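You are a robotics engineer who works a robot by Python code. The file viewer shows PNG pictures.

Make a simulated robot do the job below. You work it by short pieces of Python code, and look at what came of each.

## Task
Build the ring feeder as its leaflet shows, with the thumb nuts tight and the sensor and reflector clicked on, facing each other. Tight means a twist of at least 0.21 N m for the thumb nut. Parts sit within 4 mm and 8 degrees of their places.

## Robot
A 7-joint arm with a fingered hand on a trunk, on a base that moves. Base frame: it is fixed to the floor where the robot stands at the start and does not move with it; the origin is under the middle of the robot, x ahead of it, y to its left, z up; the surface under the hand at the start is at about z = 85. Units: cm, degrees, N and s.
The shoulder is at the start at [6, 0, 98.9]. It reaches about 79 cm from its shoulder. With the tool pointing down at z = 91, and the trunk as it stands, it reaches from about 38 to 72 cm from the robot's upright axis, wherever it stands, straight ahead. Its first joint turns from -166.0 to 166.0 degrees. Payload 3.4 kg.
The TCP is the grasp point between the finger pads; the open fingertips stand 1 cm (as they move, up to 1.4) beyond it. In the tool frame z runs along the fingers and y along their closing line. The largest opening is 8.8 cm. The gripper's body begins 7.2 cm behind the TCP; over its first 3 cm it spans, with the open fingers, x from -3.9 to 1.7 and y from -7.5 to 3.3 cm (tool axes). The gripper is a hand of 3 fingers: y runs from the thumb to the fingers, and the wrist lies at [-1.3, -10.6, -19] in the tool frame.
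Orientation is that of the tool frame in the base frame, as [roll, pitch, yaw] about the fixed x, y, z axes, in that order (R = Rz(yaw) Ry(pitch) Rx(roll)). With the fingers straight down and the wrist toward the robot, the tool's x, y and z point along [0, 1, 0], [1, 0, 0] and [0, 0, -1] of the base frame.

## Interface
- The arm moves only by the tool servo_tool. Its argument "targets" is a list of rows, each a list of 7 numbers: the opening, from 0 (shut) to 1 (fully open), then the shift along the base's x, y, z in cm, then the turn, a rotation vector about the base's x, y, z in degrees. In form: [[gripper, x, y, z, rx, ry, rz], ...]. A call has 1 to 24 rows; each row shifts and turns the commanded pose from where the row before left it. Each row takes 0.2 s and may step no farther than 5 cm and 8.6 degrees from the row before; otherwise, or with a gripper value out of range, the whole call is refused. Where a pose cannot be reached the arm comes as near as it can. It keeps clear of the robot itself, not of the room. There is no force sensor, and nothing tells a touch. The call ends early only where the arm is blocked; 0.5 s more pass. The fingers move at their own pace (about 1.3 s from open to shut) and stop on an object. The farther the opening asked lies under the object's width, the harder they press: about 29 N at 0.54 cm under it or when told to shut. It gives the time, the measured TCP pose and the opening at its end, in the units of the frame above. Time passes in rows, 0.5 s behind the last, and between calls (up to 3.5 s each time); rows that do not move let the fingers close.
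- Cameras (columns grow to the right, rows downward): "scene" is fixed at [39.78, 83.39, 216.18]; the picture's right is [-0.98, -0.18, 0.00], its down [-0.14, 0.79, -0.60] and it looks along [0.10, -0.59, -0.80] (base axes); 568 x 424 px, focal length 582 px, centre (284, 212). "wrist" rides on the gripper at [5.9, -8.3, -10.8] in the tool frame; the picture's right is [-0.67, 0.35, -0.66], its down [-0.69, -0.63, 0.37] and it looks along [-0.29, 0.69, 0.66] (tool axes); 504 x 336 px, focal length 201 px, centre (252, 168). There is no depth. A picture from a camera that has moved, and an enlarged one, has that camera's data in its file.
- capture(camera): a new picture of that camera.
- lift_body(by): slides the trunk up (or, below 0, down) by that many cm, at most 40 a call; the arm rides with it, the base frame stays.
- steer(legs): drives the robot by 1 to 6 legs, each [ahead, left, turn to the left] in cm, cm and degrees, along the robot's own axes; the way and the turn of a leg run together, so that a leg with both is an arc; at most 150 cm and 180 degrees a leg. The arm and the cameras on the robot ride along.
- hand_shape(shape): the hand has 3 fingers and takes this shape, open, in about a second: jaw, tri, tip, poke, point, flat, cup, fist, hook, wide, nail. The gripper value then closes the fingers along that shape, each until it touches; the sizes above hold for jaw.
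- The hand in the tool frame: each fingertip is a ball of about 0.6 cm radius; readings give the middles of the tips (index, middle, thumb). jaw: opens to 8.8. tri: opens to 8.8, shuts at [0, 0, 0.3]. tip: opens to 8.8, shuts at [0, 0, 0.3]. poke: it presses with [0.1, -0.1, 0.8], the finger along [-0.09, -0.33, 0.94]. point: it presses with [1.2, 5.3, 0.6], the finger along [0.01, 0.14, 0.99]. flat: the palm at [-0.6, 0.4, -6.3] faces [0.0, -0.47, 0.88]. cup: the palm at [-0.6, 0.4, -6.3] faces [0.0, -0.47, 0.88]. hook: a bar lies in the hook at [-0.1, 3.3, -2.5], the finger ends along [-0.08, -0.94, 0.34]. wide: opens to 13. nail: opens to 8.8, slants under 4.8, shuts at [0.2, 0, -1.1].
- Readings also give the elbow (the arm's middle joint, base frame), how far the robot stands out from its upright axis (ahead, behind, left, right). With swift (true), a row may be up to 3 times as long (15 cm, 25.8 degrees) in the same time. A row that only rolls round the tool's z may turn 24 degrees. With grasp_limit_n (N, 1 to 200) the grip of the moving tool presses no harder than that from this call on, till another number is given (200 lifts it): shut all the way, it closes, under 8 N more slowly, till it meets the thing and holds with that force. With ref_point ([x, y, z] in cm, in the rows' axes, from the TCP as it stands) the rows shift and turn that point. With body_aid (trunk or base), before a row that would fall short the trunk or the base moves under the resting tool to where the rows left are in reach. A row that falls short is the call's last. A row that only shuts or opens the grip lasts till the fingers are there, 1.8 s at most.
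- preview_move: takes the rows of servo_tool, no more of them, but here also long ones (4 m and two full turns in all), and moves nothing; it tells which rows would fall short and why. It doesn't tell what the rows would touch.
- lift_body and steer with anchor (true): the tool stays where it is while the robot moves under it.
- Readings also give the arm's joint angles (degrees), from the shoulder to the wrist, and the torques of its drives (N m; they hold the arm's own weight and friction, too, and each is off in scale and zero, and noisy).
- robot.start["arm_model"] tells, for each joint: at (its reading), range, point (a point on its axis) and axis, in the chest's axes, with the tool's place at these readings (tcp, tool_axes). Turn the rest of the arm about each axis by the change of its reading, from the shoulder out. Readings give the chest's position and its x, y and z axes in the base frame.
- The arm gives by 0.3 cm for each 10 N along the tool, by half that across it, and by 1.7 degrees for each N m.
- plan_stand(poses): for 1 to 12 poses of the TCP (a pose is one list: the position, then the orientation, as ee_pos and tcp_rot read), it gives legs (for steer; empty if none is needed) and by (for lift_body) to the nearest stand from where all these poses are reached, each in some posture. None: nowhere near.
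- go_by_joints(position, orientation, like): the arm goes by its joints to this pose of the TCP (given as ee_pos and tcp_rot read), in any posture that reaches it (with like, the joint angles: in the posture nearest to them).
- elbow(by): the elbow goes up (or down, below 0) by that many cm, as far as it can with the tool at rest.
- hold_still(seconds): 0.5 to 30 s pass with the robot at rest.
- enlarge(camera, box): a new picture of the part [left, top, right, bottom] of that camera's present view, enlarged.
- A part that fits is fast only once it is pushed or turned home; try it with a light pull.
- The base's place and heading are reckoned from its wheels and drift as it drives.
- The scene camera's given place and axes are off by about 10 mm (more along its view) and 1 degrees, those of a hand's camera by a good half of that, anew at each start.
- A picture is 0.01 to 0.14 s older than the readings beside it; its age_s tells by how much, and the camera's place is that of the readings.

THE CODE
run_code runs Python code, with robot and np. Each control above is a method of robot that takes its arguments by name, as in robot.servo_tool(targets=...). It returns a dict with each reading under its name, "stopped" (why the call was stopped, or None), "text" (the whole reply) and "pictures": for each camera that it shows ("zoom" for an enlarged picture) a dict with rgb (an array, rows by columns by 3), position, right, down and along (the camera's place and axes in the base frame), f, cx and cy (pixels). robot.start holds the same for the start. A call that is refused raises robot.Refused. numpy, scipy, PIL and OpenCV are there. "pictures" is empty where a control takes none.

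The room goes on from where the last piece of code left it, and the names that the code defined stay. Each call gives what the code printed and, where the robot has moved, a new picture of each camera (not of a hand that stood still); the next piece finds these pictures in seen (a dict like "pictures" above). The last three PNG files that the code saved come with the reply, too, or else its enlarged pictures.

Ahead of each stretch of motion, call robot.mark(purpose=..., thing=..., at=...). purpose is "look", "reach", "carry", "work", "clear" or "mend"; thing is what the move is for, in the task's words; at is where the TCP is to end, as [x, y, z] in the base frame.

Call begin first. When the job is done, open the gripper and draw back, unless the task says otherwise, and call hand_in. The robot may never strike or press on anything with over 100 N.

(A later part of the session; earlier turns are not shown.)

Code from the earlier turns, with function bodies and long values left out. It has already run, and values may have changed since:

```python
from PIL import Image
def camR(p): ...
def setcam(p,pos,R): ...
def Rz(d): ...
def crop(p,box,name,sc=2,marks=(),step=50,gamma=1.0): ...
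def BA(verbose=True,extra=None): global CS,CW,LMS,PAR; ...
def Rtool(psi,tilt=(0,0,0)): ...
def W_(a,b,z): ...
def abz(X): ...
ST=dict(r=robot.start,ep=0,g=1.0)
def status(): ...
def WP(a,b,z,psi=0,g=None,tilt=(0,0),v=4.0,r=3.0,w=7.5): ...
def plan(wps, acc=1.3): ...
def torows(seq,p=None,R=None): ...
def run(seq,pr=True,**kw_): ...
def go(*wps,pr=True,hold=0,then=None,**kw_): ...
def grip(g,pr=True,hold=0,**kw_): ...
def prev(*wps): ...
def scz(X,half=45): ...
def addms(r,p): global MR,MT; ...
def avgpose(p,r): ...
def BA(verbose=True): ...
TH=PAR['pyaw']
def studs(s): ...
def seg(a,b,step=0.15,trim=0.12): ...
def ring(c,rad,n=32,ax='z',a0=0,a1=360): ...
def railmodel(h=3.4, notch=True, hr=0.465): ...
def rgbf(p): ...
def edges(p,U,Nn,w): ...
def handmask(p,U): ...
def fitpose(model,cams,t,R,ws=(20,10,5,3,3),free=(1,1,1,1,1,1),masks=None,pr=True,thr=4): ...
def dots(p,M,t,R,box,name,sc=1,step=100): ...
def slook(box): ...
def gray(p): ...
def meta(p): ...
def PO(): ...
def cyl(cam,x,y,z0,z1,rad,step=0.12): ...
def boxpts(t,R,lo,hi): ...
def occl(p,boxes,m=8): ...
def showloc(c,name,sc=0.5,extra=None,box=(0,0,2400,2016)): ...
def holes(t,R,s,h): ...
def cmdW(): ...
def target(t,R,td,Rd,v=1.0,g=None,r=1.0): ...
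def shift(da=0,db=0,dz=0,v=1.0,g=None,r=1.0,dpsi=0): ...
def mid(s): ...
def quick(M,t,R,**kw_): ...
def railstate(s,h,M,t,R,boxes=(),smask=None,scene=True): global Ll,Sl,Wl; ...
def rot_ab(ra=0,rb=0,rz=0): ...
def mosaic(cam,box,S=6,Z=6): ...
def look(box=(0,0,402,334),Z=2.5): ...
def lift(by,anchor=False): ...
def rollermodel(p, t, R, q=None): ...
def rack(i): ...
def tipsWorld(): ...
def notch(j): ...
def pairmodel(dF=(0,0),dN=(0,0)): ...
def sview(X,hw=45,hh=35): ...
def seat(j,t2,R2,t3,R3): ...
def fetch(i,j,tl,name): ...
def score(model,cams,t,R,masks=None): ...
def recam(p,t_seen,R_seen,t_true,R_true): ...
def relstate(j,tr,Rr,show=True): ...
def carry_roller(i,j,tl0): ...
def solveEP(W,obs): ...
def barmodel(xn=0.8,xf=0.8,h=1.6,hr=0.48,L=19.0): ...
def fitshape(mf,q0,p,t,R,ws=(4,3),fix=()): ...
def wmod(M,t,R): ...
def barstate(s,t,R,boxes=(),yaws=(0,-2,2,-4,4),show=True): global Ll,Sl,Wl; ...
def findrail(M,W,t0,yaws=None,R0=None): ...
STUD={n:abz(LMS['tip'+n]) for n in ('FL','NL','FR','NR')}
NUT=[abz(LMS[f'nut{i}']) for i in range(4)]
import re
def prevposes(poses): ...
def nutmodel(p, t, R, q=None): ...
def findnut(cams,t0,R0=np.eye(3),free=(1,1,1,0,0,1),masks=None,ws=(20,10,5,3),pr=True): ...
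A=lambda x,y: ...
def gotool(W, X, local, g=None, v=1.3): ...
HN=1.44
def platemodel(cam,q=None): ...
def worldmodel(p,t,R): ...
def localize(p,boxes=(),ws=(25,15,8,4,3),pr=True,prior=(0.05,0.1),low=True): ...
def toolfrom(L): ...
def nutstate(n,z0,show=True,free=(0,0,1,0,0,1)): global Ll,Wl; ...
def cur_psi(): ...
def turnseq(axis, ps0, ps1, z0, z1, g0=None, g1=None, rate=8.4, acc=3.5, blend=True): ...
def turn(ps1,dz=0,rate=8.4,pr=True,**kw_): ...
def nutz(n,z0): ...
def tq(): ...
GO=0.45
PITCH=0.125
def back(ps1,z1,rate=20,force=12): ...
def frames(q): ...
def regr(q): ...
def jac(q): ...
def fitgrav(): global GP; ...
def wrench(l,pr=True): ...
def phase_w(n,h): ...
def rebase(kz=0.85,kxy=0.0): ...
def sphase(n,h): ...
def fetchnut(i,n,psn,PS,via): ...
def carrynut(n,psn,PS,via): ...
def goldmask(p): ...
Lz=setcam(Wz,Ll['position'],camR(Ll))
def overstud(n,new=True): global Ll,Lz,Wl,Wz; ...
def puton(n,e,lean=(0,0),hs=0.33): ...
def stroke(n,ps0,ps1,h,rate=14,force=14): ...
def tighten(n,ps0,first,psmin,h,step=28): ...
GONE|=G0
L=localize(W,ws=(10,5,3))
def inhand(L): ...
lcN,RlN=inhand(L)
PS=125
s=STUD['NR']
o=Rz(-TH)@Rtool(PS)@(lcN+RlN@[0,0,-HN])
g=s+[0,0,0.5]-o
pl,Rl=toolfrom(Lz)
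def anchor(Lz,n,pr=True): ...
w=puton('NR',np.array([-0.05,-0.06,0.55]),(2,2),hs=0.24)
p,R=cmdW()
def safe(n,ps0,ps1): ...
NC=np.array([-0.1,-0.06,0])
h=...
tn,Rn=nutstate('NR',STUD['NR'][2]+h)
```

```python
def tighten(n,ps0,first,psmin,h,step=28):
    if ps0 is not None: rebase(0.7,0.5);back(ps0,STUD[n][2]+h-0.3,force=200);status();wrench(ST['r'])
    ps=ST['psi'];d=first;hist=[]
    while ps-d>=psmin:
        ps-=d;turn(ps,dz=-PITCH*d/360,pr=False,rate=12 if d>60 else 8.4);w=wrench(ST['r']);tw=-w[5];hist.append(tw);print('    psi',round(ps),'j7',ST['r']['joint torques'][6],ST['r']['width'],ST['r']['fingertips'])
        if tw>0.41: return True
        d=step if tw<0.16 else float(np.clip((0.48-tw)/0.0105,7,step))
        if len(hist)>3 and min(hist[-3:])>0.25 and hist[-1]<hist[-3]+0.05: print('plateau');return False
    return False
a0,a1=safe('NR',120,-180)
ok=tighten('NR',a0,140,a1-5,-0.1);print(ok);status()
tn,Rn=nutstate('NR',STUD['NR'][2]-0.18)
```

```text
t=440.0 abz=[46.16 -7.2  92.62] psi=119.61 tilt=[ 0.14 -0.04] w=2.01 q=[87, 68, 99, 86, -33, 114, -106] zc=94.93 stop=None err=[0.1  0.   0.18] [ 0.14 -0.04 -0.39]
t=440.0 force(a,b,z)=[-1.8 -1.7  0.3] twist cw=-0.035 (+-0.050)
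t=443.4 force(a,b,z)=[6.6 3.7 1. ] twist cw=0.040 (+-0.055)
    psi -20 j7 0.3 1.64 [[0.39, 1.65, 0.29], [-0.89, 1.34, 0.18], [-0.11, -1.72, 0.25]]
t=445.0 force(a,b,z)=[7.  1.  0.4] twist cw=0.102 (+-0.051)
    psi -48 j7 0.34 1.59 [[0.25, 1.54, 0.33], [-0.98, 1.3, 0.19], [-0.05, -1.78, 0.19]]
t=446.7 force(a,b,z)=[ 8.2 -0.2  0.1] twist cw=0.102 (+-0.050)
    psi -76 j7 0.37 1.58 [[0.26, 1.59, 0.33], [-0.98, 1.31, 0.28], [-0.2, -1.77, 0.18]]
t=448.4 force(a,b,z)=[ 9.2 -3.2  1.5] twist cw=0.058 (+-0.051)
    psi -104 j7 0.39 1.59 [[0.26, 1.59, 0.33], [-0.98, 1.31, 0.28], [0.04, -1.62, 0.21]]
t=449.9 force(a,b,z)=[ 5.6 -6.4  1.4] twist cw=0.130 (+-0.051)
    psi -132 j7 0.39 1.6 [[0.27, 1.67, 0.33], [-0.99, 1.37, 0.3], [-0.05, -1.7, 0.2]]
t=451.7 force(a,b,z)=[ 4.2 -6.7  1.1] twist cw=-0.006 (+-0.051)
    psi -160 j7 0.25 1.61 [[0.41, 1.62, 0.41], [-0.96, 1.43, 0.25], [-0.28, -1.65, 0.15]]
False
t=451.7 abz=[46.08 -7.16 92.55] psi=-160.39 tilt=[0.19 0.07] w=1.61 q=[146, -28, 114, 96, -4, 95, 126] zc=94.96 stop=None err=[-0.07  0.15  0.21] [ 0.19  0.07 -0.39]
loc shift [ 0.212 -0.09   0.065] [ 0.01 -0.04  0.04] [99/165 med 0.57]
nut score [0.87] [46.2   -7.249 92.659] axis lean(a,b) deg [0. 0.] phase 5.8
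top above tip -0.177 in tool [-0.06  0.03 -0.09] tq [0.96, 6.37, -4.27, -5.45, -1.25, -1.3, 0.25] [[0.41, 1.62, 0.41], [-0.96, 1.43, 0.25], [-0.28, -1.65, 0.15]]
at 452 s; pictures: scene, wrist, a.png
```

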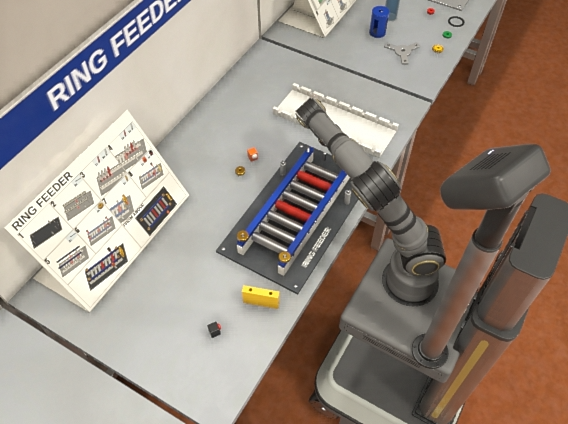

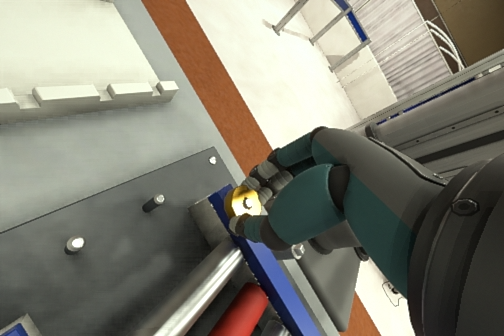

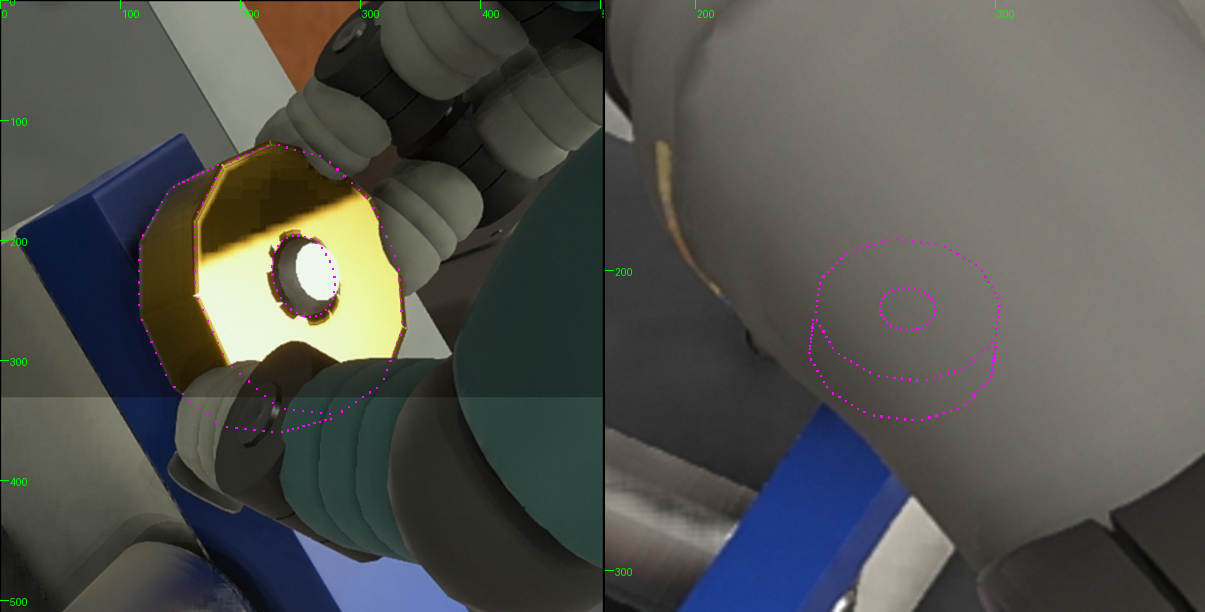

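```python
import inspect
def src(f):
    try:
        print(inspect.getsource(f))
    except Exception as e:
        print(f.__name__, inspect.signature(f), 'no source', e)
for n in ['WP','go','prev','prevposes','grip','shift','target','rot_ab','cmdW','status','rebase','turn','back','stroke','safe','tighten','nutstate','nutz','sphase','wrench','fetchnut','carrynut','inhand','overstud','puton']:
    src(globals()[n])
print({k:(v if k!='r' else '...') for k,v in ST.items()})
print(NC, GONE)
```

```text
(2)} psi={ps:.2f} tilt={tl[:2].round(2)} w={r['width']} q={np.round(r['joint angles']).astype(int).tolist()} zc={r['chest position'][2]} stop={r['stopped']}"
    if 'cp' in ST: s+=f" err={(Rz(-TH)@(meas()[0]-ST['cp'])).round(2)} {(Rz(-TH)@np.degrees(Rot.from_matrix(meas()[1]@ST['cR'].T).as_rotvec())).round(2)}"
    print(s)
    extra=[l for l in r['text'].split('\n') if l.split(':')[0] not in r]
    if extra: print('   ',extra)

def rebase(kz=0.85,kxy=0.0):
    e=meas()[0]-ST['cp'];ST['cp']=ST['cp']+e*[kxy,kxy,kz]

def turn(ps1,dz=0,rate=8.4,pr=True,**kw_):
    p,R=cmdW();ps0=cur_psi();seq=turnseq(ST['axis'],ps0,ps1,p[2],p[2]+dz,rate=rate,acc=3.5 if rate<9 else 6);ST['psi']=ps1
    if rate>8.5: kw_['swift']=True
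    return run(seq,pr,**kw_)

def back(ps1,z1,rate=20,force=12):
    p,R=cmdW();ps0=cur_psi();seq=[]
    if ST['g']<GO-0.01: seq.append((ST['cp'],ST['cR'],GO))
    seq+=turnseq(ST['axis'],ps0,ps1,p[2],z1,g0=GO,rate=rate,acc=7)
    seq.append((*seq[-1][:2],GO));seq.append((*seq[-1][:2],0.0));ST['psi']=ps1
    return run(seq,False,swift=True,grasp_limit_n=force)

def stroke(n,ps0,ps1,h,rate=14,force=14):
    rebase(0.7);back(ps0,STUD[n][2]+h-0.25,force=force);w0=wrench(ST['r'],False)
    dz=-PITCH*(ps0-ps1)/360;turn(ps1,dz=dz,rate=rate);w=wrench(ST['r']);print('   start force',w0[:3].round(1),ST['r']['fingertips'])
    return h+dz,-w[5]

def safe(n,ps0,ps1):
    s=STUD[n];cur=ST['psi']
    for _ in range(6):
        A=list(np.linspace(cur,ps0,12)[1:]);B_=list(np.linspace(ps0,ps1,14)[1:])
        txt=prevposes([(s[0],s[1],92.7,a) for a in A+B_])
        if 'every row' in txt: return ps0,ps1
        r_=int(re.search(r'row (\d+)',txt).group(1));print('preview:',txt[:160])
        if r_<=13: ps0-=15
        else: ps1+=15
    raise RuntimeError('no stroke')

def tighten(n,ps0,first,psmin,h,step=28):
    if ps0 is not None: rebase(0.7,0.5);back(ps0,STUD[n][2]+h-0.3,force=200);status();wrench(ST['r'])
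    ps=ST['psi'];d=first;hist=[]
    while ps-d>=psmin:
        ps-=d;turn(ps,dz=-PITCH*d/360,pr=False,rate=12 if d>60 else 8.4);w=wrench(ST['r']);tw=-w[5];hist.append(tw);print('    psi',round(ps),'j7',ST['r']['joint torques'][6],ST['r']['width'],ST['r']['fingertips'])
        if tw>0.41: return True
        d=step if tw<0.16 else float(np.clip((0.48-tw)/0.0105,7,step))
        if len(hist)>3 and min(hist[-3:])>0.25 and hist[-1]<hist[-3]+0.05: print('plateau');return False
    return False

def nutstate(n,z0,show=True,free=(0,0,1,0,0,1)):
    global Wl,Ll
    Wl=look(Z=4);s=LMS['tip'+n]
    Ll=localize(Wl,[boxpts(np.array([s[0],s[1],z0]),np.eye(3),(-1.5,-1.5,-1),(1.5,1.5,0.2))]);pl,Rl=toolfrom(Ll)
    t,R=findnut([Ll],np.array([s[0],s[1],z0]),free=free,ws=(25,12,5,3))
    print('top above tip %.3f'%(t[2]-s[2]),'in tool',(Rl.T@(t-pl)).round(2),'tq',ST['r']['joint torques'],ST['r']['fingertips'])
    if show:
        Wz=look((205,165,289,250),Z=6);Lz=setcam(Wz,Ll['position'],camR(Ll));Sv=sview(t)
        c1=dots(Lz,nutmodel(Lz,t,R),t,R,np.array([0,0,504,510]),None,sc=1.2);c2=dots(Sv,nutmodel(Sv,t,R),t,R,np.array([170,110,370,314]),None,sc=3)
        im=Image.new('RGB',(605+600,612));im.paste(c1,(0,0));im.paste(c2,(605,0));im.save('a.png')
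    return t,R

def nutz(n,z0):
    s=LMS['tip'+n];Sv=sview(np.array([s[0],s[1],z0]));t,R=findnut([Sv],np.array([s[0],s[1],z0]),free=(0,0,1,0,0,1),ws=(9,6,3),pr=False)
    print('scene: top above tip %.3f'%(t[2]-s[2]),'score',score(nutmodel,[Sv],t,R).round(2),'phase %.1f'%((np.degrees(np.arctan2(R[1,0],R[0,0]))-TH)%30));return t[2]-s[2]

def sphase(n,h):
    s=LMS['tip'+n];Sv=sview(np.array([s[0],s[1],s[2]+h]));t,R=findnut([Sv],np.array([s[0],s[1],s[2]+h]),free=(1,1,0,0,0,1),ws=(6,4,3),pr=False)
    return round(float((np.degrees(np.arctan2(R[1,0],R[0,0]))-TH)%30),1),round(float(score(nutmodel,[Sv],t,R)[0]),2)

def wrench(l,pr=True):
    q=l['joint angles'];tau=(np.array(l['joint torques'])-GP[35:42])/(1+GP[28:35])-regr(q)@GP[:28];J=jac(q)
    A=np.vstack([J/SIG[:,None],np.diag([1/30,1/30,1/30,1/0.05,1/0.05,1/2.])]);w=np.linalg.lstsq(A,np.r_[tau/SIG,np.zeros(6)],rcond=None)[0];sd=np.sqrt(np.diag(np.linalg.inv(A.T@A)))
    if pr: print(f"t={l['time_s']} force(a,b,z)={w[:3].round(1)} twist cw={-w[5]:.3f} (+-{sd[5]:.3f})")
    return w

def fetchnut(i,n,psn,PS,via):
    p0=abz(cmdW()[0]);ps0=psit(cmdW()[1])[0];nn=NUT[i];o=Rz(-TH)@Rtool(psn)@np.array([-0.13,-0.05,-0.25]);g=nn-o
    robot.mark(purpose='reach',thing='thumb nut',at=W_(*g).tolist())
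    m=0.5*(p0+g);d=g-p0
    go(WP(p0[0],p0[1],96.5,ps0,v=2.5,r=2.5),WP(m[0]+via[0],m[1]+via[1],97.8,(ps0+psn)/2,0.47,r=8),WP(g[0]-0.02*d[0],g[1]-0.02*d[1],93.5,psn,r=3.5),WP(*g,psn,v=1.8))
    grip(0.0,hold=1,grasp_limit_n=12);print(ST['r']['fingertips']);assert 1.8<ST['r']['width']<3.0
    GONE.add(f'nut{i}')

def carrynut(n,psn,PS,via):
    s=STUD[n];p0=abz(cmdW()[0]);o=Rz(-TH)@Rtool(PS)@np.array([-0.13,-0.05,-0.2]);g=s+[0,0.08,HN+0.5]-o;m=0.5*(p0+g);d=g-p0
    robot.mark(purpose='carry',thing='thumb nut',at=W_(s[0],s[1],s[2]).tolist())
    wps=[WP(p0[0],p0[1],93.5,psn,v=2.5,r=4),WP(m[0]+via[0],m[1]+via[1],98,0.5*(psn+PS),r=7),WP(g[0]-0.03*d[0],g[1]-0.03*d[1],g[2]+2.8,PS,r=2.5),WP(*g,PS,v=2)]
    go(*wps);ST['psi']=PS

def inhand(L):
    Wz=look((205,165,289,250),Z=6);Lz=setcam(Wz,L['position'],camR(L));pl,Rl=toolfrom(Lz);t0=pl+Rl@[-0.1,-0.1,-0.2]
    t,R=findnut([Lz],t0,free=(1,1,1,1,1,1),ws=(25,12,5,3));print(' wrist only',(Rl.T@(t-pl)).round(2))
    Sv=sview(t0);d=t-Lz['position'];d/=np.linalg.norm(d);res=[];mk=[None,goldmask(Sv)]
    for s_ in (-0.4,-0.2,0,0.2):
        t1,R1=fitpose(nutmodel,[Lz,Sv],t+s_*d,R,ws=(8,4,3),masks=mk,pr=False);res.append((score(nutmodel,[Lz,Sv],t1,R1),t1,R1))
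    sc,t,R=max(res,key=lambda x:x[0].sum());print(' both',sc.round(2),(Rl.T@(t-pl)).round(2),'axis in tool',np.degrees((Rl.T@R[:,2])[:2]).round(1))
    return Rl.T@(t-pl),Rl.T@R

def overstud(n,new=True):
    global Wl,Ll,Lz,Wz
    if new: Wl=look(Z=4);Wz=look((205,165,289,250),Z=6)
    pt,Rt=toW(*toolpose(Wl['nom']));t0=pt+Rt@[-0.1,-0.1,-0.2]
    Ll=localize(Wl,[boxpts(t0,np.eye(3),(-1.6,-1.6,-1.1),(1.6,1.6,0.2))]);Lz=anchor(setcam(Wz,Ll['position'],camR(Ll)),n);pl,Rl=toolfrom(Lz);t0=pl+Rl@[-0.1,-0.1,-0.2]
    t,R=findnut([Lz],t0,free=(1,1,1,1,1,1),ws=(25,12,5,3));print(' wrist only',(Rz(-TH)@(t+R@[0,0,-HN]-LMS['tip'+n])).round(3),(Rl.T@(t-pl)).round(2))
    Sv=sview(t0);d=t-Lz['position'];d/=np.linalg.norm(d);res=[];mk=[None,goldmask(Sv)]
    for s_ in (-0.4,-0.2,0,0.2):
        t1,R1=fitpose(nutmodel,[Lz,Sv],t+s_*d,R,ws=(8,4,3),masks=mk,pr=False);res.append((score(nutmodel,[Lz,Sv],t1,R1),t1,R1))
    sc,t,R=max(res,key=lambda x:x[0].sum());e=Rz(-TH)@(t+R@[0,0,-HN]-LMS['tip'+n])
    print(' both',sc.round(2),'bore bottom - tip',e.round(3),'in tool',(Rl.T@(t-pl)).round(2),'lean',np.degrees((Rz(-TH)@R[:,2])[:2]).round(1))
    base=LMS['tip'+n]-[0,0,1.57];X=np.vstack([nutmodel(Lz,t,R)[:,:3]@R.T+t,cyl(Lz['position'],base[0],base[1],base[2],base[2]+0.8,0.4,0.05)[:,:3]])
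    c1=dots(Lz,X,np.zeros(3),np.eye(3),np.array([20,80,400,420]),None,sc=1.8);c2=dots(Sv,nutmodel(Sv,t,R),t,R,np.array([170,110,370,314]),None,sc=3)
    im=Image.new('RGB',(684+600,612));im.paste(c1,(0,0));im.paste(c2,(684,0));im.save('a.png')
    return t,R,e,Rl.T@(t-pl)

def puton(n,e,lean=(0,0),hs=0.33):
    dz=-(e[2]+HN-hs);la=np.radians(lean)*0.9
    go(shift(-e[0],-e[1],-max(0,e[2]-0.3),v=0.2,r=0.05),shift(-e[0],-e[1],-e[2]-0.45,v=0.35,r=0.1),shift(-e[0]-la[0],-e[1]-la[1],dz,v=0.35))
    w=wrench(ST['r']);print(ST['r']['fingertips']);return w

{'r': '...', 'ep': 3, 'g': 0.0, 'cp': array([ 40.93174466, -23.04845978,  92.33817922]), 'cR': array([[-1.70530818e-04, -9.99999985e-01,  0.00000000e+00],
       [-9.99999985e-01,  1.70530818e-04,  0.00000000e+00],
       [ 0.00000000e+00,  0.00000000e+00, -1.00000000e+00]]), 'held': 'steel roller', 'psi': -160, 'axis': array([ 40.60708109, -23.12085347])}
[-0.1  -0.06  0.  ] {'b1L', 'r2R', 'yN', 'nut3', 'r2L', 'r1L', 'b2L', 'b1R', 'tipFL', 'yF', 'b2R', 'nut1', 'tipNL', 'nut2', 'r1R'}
at 452 s; pictures: none, as the robot has not moved
```

```python
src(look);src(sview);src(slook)
ps0,ps1=safe('NR',30,-150);print(ps0,ps1)
NC=np.array([-0.04,-0.02,0.])
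robot.mark(purpose='work',thing='thumb nut',at=W_(46.2,-7.25,92.4).tolist())
ok=tighten('NR',ps0,25,ps1,-0.18);print(ok);status()
Image.new('RGB',(8,8)).save('z.png')
```

```text
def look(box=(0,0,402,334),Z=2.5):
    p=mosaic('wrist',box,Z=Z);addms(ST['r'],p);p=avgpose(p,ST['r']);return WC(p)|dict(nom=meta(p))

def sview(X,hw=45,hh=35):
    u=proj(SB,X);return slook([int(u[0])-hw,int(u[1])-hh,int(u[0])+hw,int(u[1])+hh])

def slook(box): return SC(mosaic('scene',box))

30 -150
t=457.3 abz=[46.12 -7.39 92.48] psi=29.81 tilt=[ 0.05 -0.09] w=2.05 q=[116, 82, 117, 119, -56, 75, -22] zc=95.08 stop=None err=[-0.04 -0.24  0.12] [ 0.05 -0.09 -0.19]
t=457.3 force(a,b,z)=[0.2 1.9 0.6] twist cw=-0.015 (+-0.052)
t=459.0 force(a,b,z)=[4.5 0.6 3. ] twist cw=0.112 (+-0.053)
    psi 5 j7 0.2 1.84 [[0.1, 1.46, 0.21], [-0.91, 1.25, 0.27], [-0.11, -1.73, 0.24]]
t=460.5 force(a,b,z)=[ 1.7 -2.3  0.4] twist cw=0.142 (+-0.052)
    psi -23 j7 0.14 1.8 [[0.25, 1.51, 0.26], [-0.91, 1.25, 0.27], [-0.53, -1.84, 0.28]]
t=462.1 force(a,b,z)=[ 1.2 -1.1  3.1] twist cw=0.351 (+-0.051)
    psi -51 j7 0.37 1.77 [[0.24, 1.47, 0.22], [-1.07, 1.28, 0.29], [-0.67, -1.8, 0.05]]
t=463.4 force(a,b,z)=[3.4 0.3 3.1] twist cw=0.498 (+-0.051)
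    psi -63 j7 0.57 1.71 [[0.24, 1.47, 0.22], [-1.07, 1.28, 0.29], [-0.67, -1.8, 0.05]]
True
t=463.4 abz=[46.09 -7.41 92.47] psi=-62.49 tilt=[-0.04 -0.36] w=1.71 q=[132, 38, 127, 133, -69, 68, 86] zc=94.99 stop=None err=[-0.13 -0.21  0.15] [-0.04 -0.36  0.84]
at 463 s; pictures: scene, wrist, z.png
```

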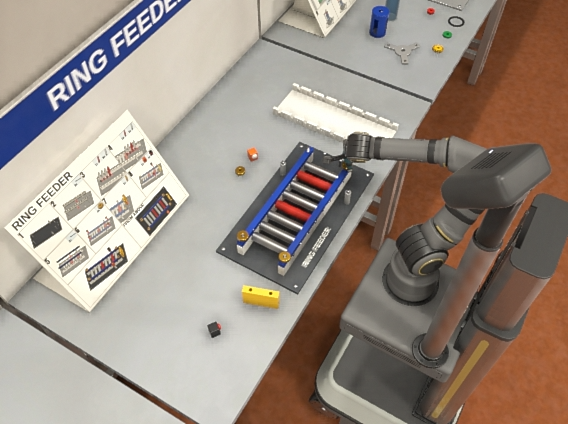

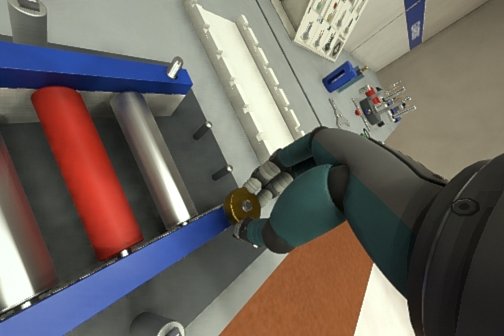

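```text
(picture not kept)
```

```python
print(NUT[0],STUD['FR'])
print(prevposes([(46.2,-7.25,96.5,-63),(60,-1,97.8,-20),(73.5,5,93.5,15),(74.05,5.21,86.7,15),(74.05,5.21,93.5,15),(66,-1,98,30),(58.6,-7.25,97,45),(58.6,-7.25,94.5,45)]))
Sv=sview(W_(*NUT[0]));t,R=findnut([Sv],W_(*NUT[0]),free=(1,1,0,0,0,1),ws=(6,4,3))
Image.new('RGB',(8,8)).save('z.png')
```

```text
[74.04551247  5.20810288 86.49812599] [58.59291611 -7.24914437 92.83540144]
every row is in reach
nut score [0.84] [74.04   5.215 86.498] axis lean(a,b) deg [0. 0.] phase 7.9
at 463 s; pictures: scene, wrist, z.png
```

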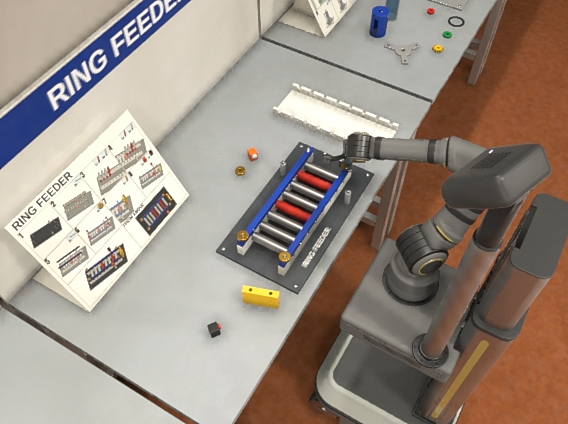

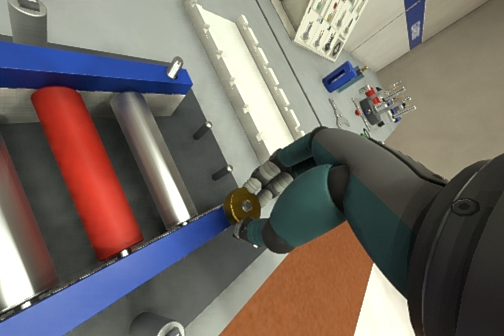

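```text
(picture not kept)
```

```python
GONE|={'tipNR'}
robot.mark(purpose='clear',thing='thumb nut',at=W_(46.2,-7.25,96.5).tolist())
grip(GO);rebase(0.8,0.8)
fetchnut(0,'FR',15,45,(0,0));wrench(ST['r'])
```

```text
t=464.7 abz=[46.3  -7.25 92.51] psi=-63.19 tilt=[-0.09 -0.27] w=4.0 q=[132, 38, 127, 133, -69, 68, 87] zc=95.0 stop=None err=[ 0.09 -0.05  0.19] [-0.08 -0.27  0.14]
t=469.1 abz=[74.07  5.27 86.34] psi=14.81 tilt=[-0.1  -0.03] w=4.11 q=[53, 64, 79, 78, -67, 49, 9] zc=94.86 stop=None err=[ 0.01 -0.08  0.09] [-0.1  -0.03 -0.19]
t=470.8 abz=[74.04  5.18 86.2 ] psi=14.81 tilt=[-0.1  -0.03] w=2.06 q=[53, 64, 79, 78, -67, 49, 9] zc=94.86 stop=None err=[-0.01 -0.16 -0.05] [-0.1  -0.03 -0.19]
[[0.44, 1.59, 0.37], [-0.88, 1.58, 0.32], [-0.04, -1.96, 0.3]]
t=470.8 force(a,b,z)=[ 0.2  0.2 -0.5] twist cw=-0.016 (+-0.054)
at 471 s; pictures: scene, wrist
```

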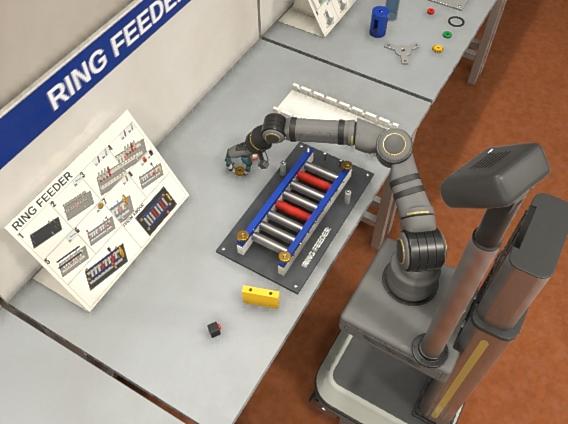

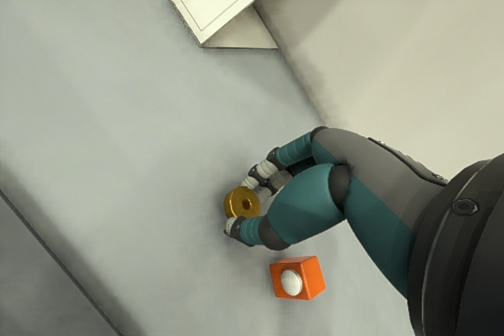

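```python
WREF1=look((255,240,339,315),Z=6);crop(WREF1,(0,0,504,450),'b.png',sc=2)
carrynut('FR',15,45,(0,0))
t,R,e,lc=overstud('FR')
```

```text
t=473.5 abz=[58.43 -7.2  94.66] psi=44.71 tilt=[-0.14 -0.14] w=2.14 q=[87, 71, 105, 86, -48, 77, -40] zc=94.82 stop=None err=[-0.11 -0.16  0.08] [-0.14 -0.14 -0.29]
loc shift [0.035 0.077 0.006] [ 0.08 -0.15  0.04] [173/230 med 0.37]
nut score [0.88] [58.368 -7.142 94.871] axis lean(a,b) deg [0.67 0.29] phase 12.8
 wrist only [-0.242  0.1    0.596] [ 0.05 -0.17 -0.2 ]
 both [0.87 0.73] bore bottom - tip [-0.119  0.127  0.599] in tool [ 0.04 -0.16 -0.19] lean [-3.8 -0.6]
at 474 s; pictures: scene, wrist, b.png, a.png
```

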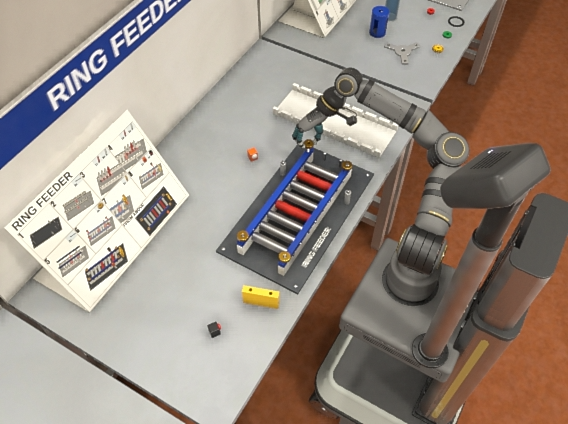

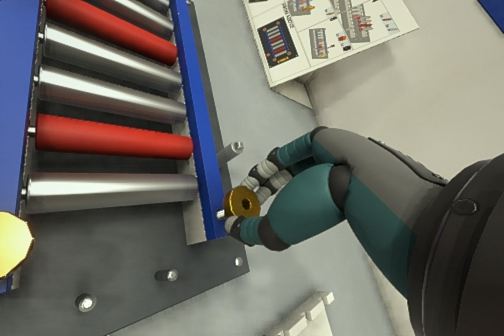

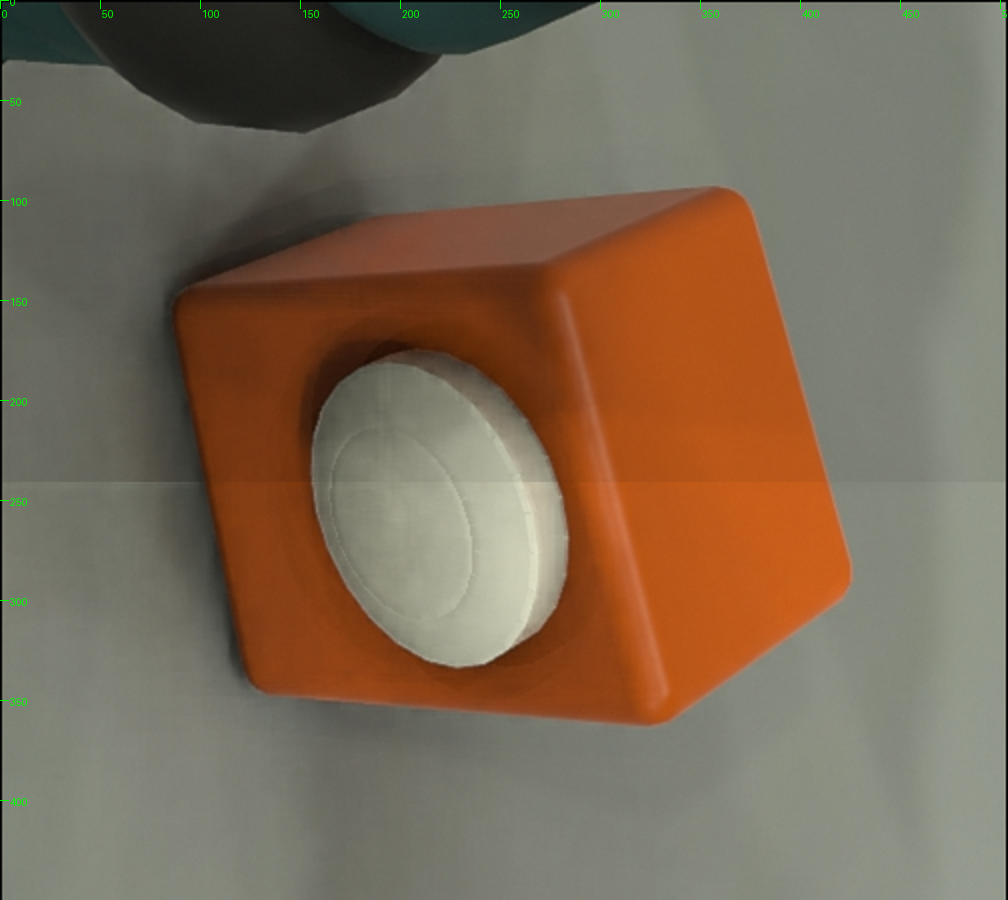

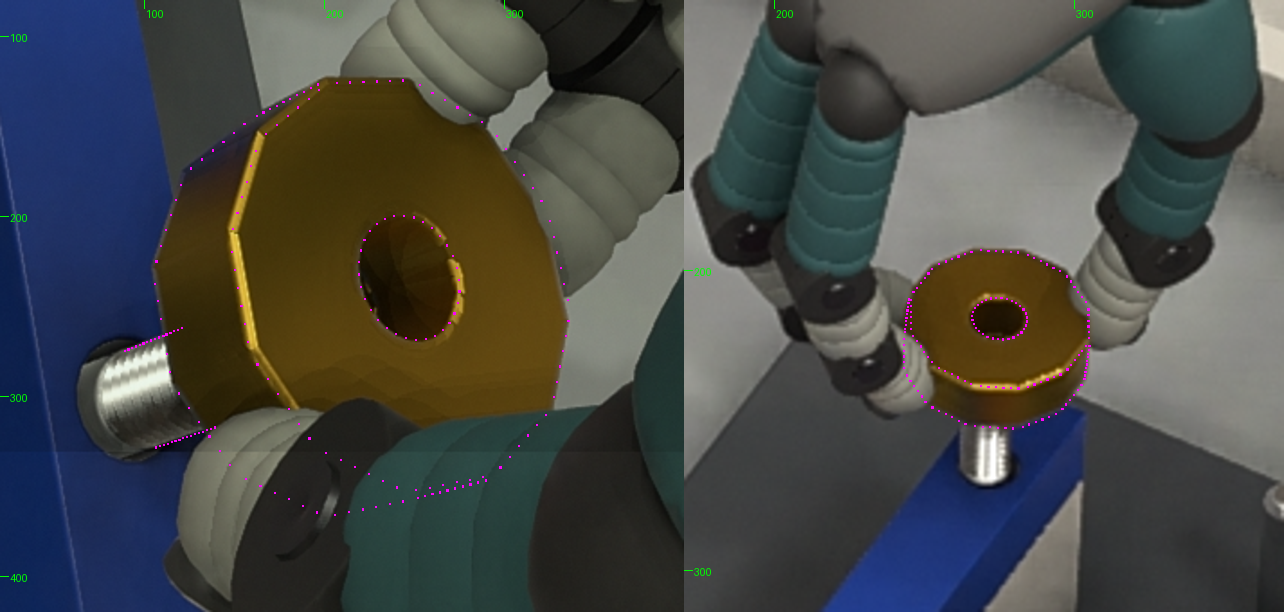

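```python
robot.mark(purpose='carry',thing='thumb nut',at=W_(58.6,-7.25,92.85).tolist())
w=puton('FR',np.array([-0.19,0.11,0.598]),(-1,0),hs=0.24)
t,R=nutstate('FR',92.835+0.26,free=(1,1,1,0,0,1))
```

```text
t=475.4 abz=[58.65 -7.4  92.86] psi=44.71 tilt=[-0.07 -0.07] w=2.14 q=[87, 72, 103, 87, -49, 75, -41] zc=94.82 stop=None err=[-0.09 -0.25  0.08] [-0.07 -0.07 -0.29]
t=475.4 force(a,b,z)=[ 0.6 -0.8 -1.1] twist cw=-0.054 (+-0.052)
[[0.51, 1.56, 0.26], [-0.94, 1.33, 0.3], [0.01, -1.91, 0.18]]
loc shift [0.063 0.087 0.006] [ 0.1  -0.18  0.11] [158/208 med 0.39]
nut score [0.85] [58.583 -7.267 93.14 ] axis lean(a,b) deg [0. 0.] phase 29.2
top above tip 0.304 in tool [ 0.06 -0.17 -0.2 ] tq [0.21, -9.36, 5.12, -1.63, 0.09, -0.4, -0.04] [[0.51, 1.56, 0.26], [-0.94, 1.33, 0.3], [0.01, -1.91, 0.18]]
at 475 s; pictures: scene, wrist, a.png
```

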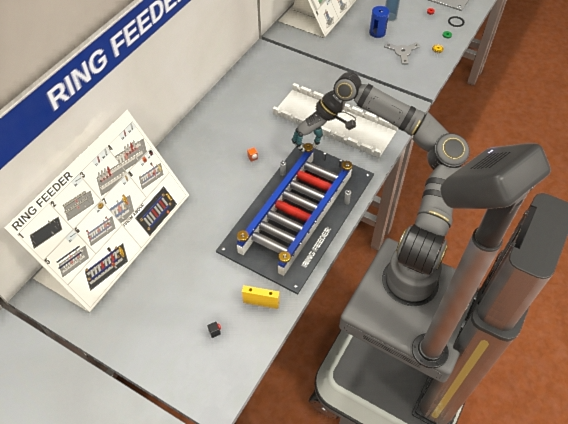

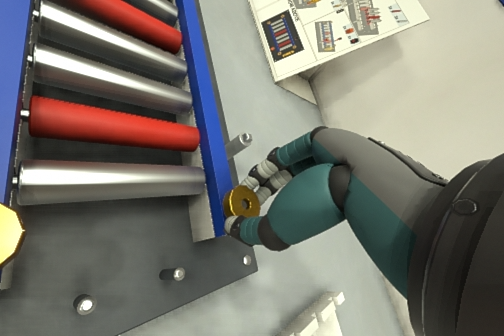

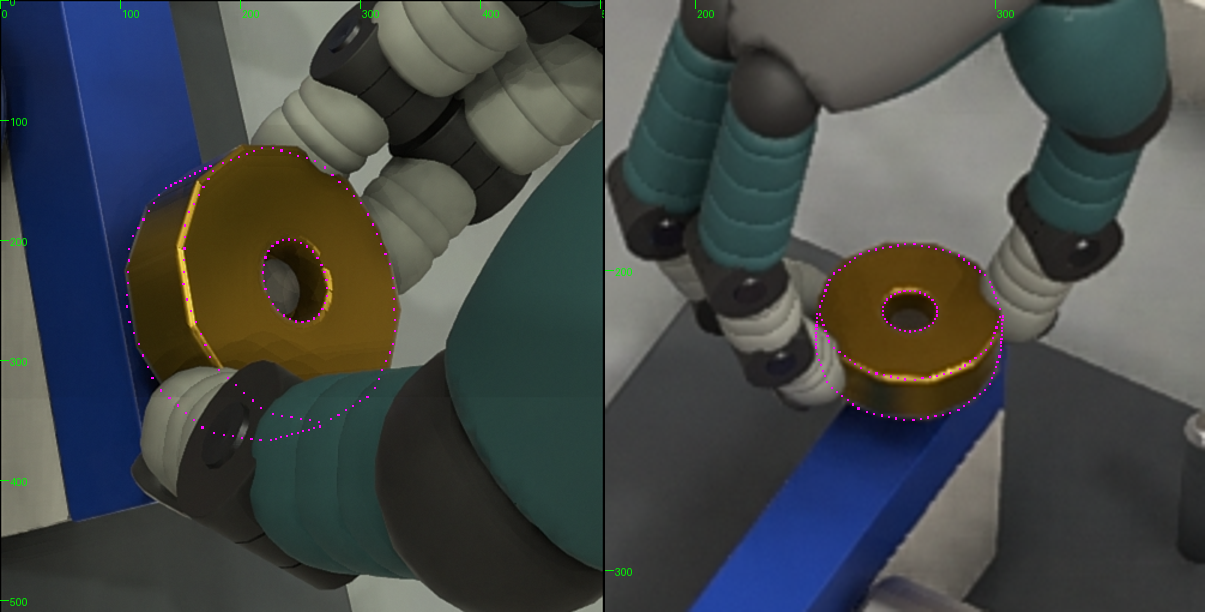

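```python
NC=np.array([0.04,-0.16,0.]);p,R=cmdW();ST['axis']=(p+R@NC)[:2];ST['psi']=45
print(prevposes([(58.6,-7.25,92.8,a) for a in np.linspace(30,-150,13)]))
robot.mark(purpose='work',thing='thumb nut',at=W_(58.6,-7.25,92.5).tolist())
turn(-150,dz=-0.13,rate=12);wrench(ST['r']);print(ST['r']['fingertips'])
t,R=nutstate('FR',92.835+0.18,free=(1,1,1,0,0,1))
```

```text
every row is in reach
t=479.6 abz=[58.23 -7.39 92.71] psi=-150.29 tilt=[-0.25 -0.37] w=2.05 q=[30, 44, 33, 58, -43, 115, 144] zc=94.75 stop=None err=[-0.21 -0.11  0.06] [-0.24 -0.38 -0.29]
t=479.6 force(a,b,z)=[ 1.9 -3.5  0.3] twist cw=0.051 (+-0.054)
[[0.45, 1.55, 0.2], [-0.88, 1.42, 0.31], [-0.08, -1.83, 0.14]]
loc shift [ 0.031 -0.071 -0.059] [-0.07 -0.08  0.13] [99/122 med 0.19]
nut score [0.77] [58.535 -7.306 93.007] axis lean(a,b) deg [0. 0.] phase 1.1
top above tip 0.172 in tool [-0.02 -0.23 -0.29] tq [0.97, -12.07, 0.3, -5.16, -1.01, -0.09, 0.19] [[0.45, 1.55, 0.2], [-0.88, 1.42, 0.31], [-0.08, -1.83, 0.14]]
at 480 s; pictures: scene, wrist, a.png
```

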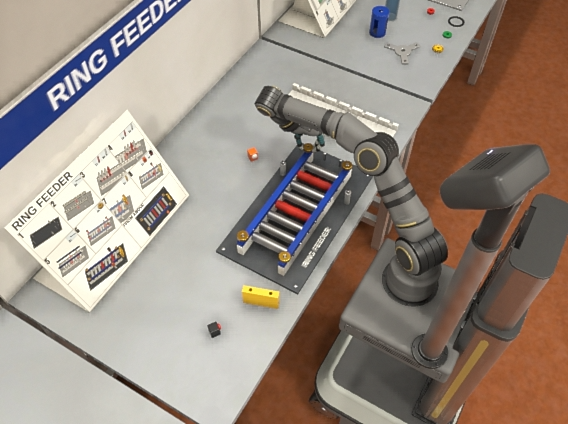

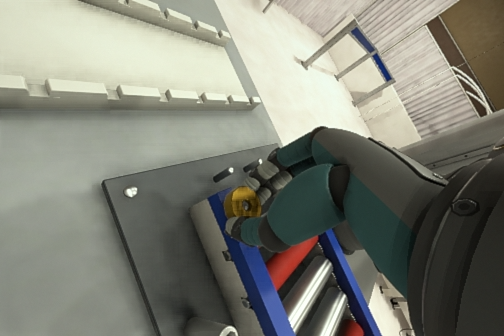

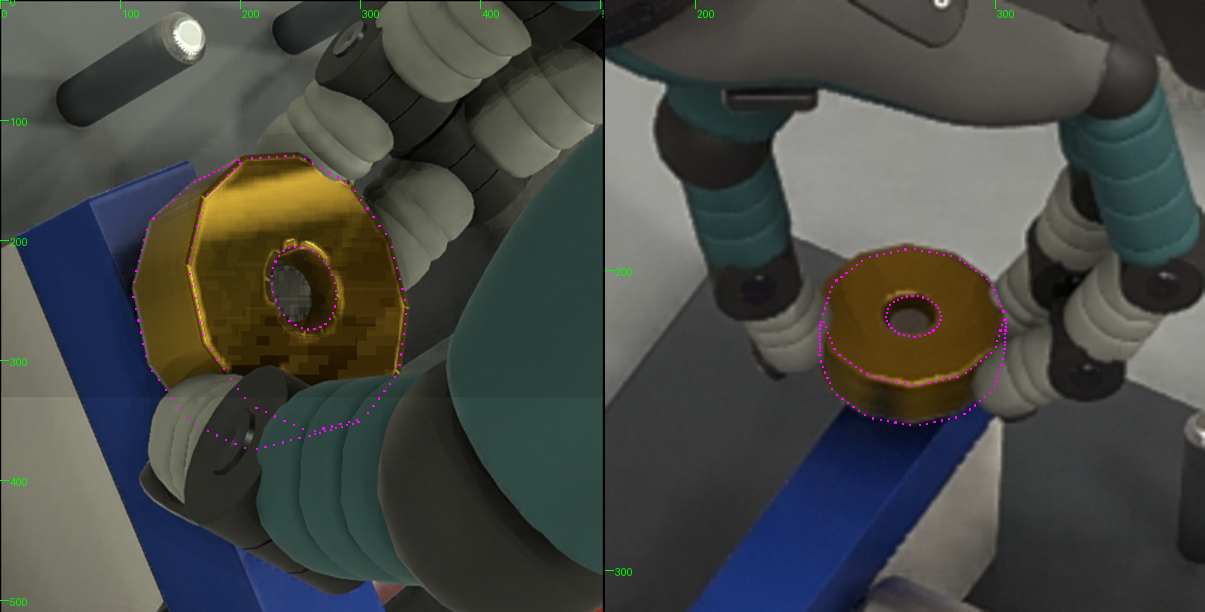

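```python
NC=np.array([-0.07,-0.1,0.]);h=0.2
for k in range(3):
    ps0,ps1=safe('FR',100,-150);print('stroke',ps0,ps1)
    h,tw=stroke('FR',ps0,ps1,h);print('h',round(h,3),'tw',round(tw,3))
    if tw>0.2: break
nutz('FR',92.835+h)
t,R=nutstate('FR',92.835+h,free=(0,0,1,0,0,1))
```

```text
stroke 100 -150
t=490.2 abz=[58.48 -7.25 92.73] psi=-149.79 tilt=[-0.36  0.02] w=2.14 q=[26, 43, 26, 57, -40, 114, 142] zc=94.93 stop=None err=[-0.07  0.09  0.03] [-0.36  0.02  0.21]
t=490.2 force(a,b,z)=[0.  0.2 1.9] twist cw=0.084 (+-0.054)
   start force [ 1.2 -0.8 -0. ] [[0.47, 1.63, 0.28], [-1.02, 1.57, 0.24], [0.01, -1.82, 0.17]]
h 0.113 tw 0.084
stroke 100 -150
t=501.3 abz=[58.43 -7.29 92.8 ] psi=-150.19 tilt=[ 0.15 -0.26] w=1.96 q=[25, 42, 24, 57, -38, 113, 142] zc=94.88 stop=None err=[-0.12  0.05  0.19] [ 0.15 -0.26 -0.19]
t=501.3 force(a,b,z)=[ 3.6 -5.2  1.7] twist cw=0.087 (+-0.053)
   start force [-0.9 -0.4  0.4] [[0.5, 1.65, 0.43], [-0.93, 1.43, 0.32], [-0.13, -1.79, 0.2]]
h 0.026 tw 0.087
stroke 100 -150
t=512.2 abz=[58.52 -7.55 92.59] psi=-150.29 tilt=[-0.2   0.35] w=1.88 q=[25, 43, 24, 56, -39, 114, 142] zc=94.96 stop=None err=[-0.02 -0.2   0.07] [-0.2   0.34 -0.29]
t=512.2 force(a,b,z)=[2.6 1.5 3.2] twist cw=0.085 (+-0.054)
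   start force [ 2.7 -1.7  0.4] [[0.67, 1.35, 0.34], [-1.06, 1.57, 0.24], [-0.14, -1.81, 0.22]]
h -0.06 tw 0.085
scene: top above tip 0.018 score [0.65] phase 7.9
loc shift [-0.011 -0.106 -0.095] [-0.06 -0.1   0.14] [95/120 med 0.29]
nut score [0.61] [58.593 -7.249 92.821] axis lean(a,b) deg [0. 0.] phase 10.6
top above tip -0.014 in tool [-0.26 -0.26 -0.35] tq [-1.36, -13.51, 1.41, -5.44, -0.28, 0.18, 0.1] [[0.67, 1.35, 0.34], [-1.06, 1.57, 0.24], [-0.14, -1.81, 0.22]]
at 512 s; pictures: scene, wrist, a.png
```

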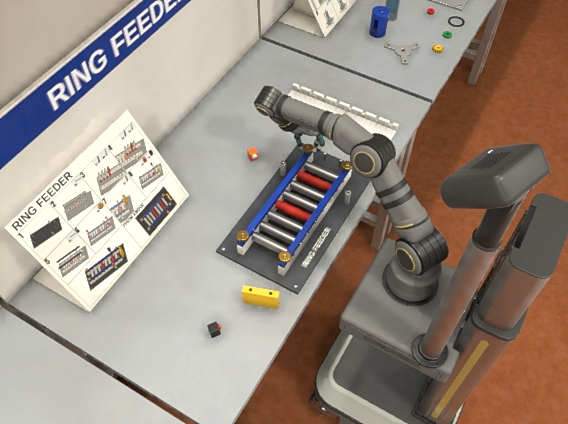

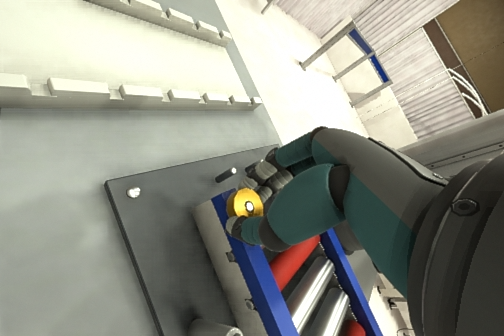

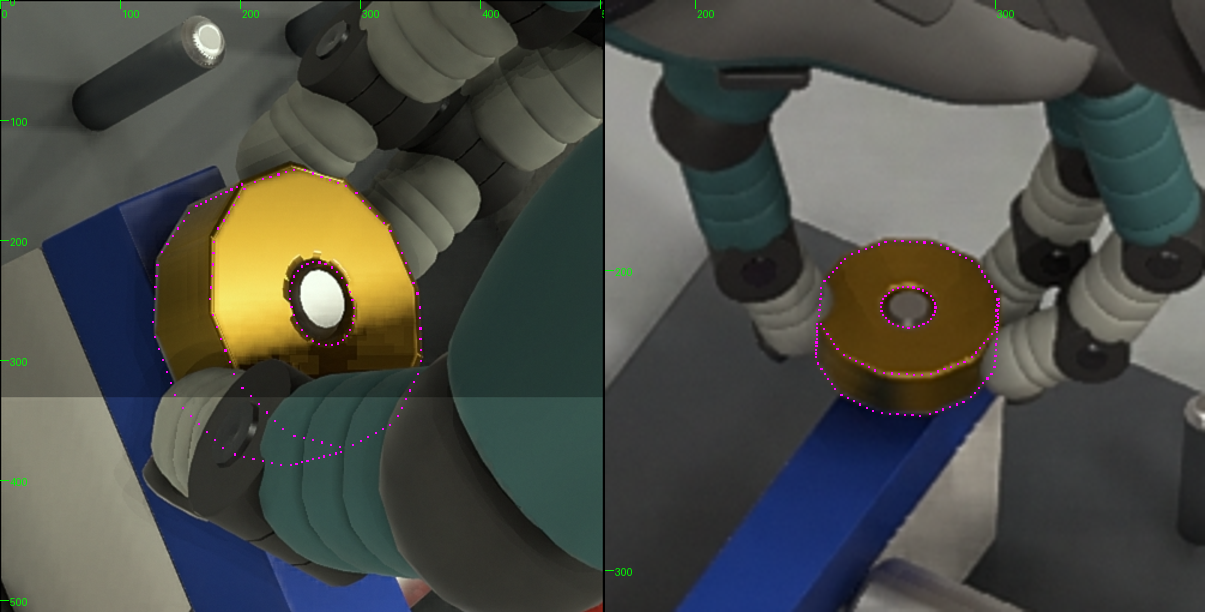

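```python
h=-0.02;print(abz(np.r_[ST['axis'],0]))
rebase(0.7,0.5);ST['axis']=W_(58.55,-7.27,0)[:2]
ps0,ps1=safe('FR',100,-150)
h,tw=stroke('FR',ps0,ps1,h);print('h',round(h,3),'tw',round(tw,3))
nutz('FR',92.835+h)
t,R=nutstate('FR',92.835+h,free=(0,0,1,0,0,1))
```

```text
[58.60063418 -7.23671797  0.        ]
t=523.0 abz=[58.44 -7.26 92.69] psi=-150.09 tilt=[ 0.06 -0.31] w=1.96 q=[27, 43, 27, 57, -40, 114, 143] zc=94.97 stop=None err=[-0.06  0.12  0.21] [ 0.07 -0.31 -0.09]
t=523.0 force(a,b,z)=[ 4.8 -4.2  0.8] twist cw=0.113 (+-0.053)
   start force [-1.3  1.2  0.2] [[0.45, 1.74, 0.32], [-0.91, 1.5, 0.29], [0.07, -1.79, 0.24]]
h -0.107 tw 0.113
scene: top above tip -0.057 score [0.66] phase 2.4
loc shift [-0.013 -0.063 -0.118] [ 0.02 -0.09  0.12] [96/123 med 0.31]
nut score [0.69] [58.593 -7.249 92.824] axis lean(a,b) deg [0. 0.] phase 4.6
top above tip -0.012 in tool [ 0.02 -0.18 -0.28] tq [0.75, -12.47, 0.15, -5.72, -1.2, -0.65, 0.29] [[0.45, 1.74, 0.32], [-0.91, 1.5, 0.29], [0.07, -1.79, 0.24]]
at 523 s; pictures: scene, wrist, a.png
```

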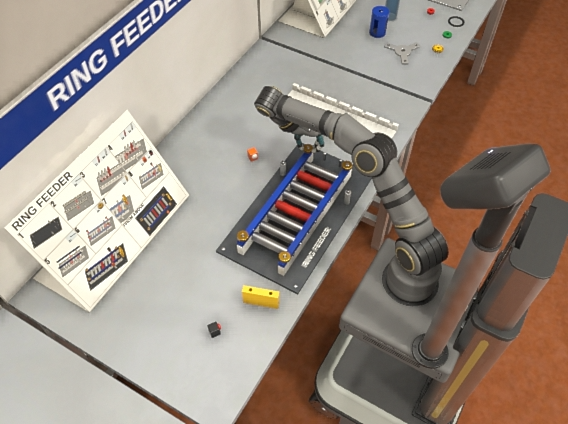

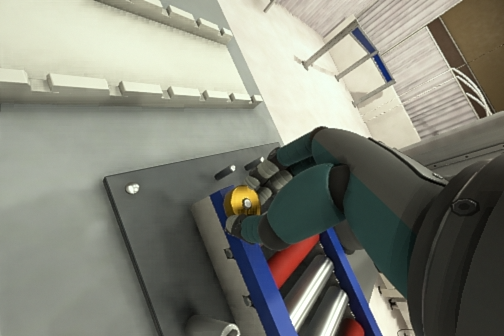

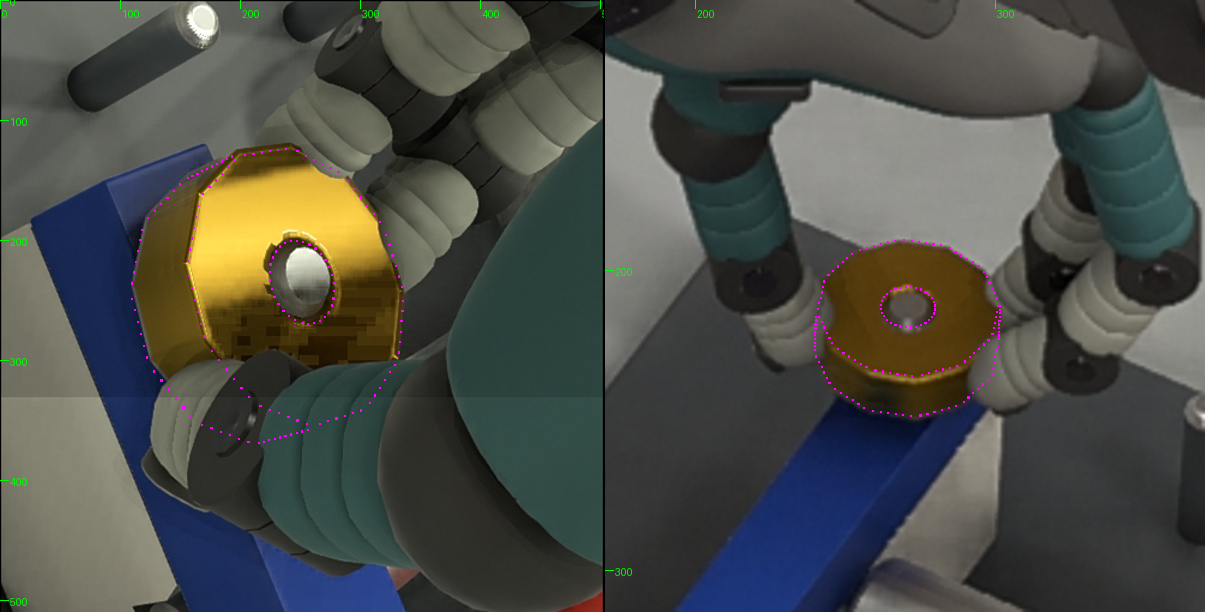

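```python
h=-0.07
ps0,ps1=safe('FR',100,-150)
h,tw=stroke('FR',ps0,ps1,h);print('h',round(h,3),'tw',round(tw,3))
nutz('FR',92.835+h)
t,R=nutstate('FR',92.835+h,free=(0,0,1,0,0,1))
```

```text
t=534.0 abz=[58.48 -7.48 92.37] psi=-149.89 tilt=[-0.27  0.07] w=1.91 q=[26, 43, 25, 57, -39, 114, 142] zc=94.83 stop=None err=[-0.02 -0.1  -0.06] [-0.27  0.07  0.11]
t=534.0 force(a,b,z)=[2.9 1.  2.5] twist cw=0.079 (+-0.054)
   start force [ 0.7 -0.2  0.2] [[0.57, 1.51, 0.34], [-0.86, 1.57, 0.34], [-0.03, -1.8, 0.15]]
h -0.157 tw 0.079
scene: top above tip -0.163 score [0.68] phase 9.6
loc shift [ 0.011 -0.053 -0.031] [-0.06 -0.04  0.09] [95/119 med 0.23]
nut score [0.59] [58.593 -7.249 92.601] axis lean(a,b) deg [0. 0.] phase 25.9
top above tip -0.235 in tool [-0.21 -0.23 -0.27] tq [-0.99, -13.06, 1.51, -5.51, -0.3, 0.04, 0.1] [[0.57, 1.51, 0.34], [-0.86, 1.57, 0.34], [-0.03, -1.8, 0.15]]
at 534 s; pictures: scene, wrist, a.png
```

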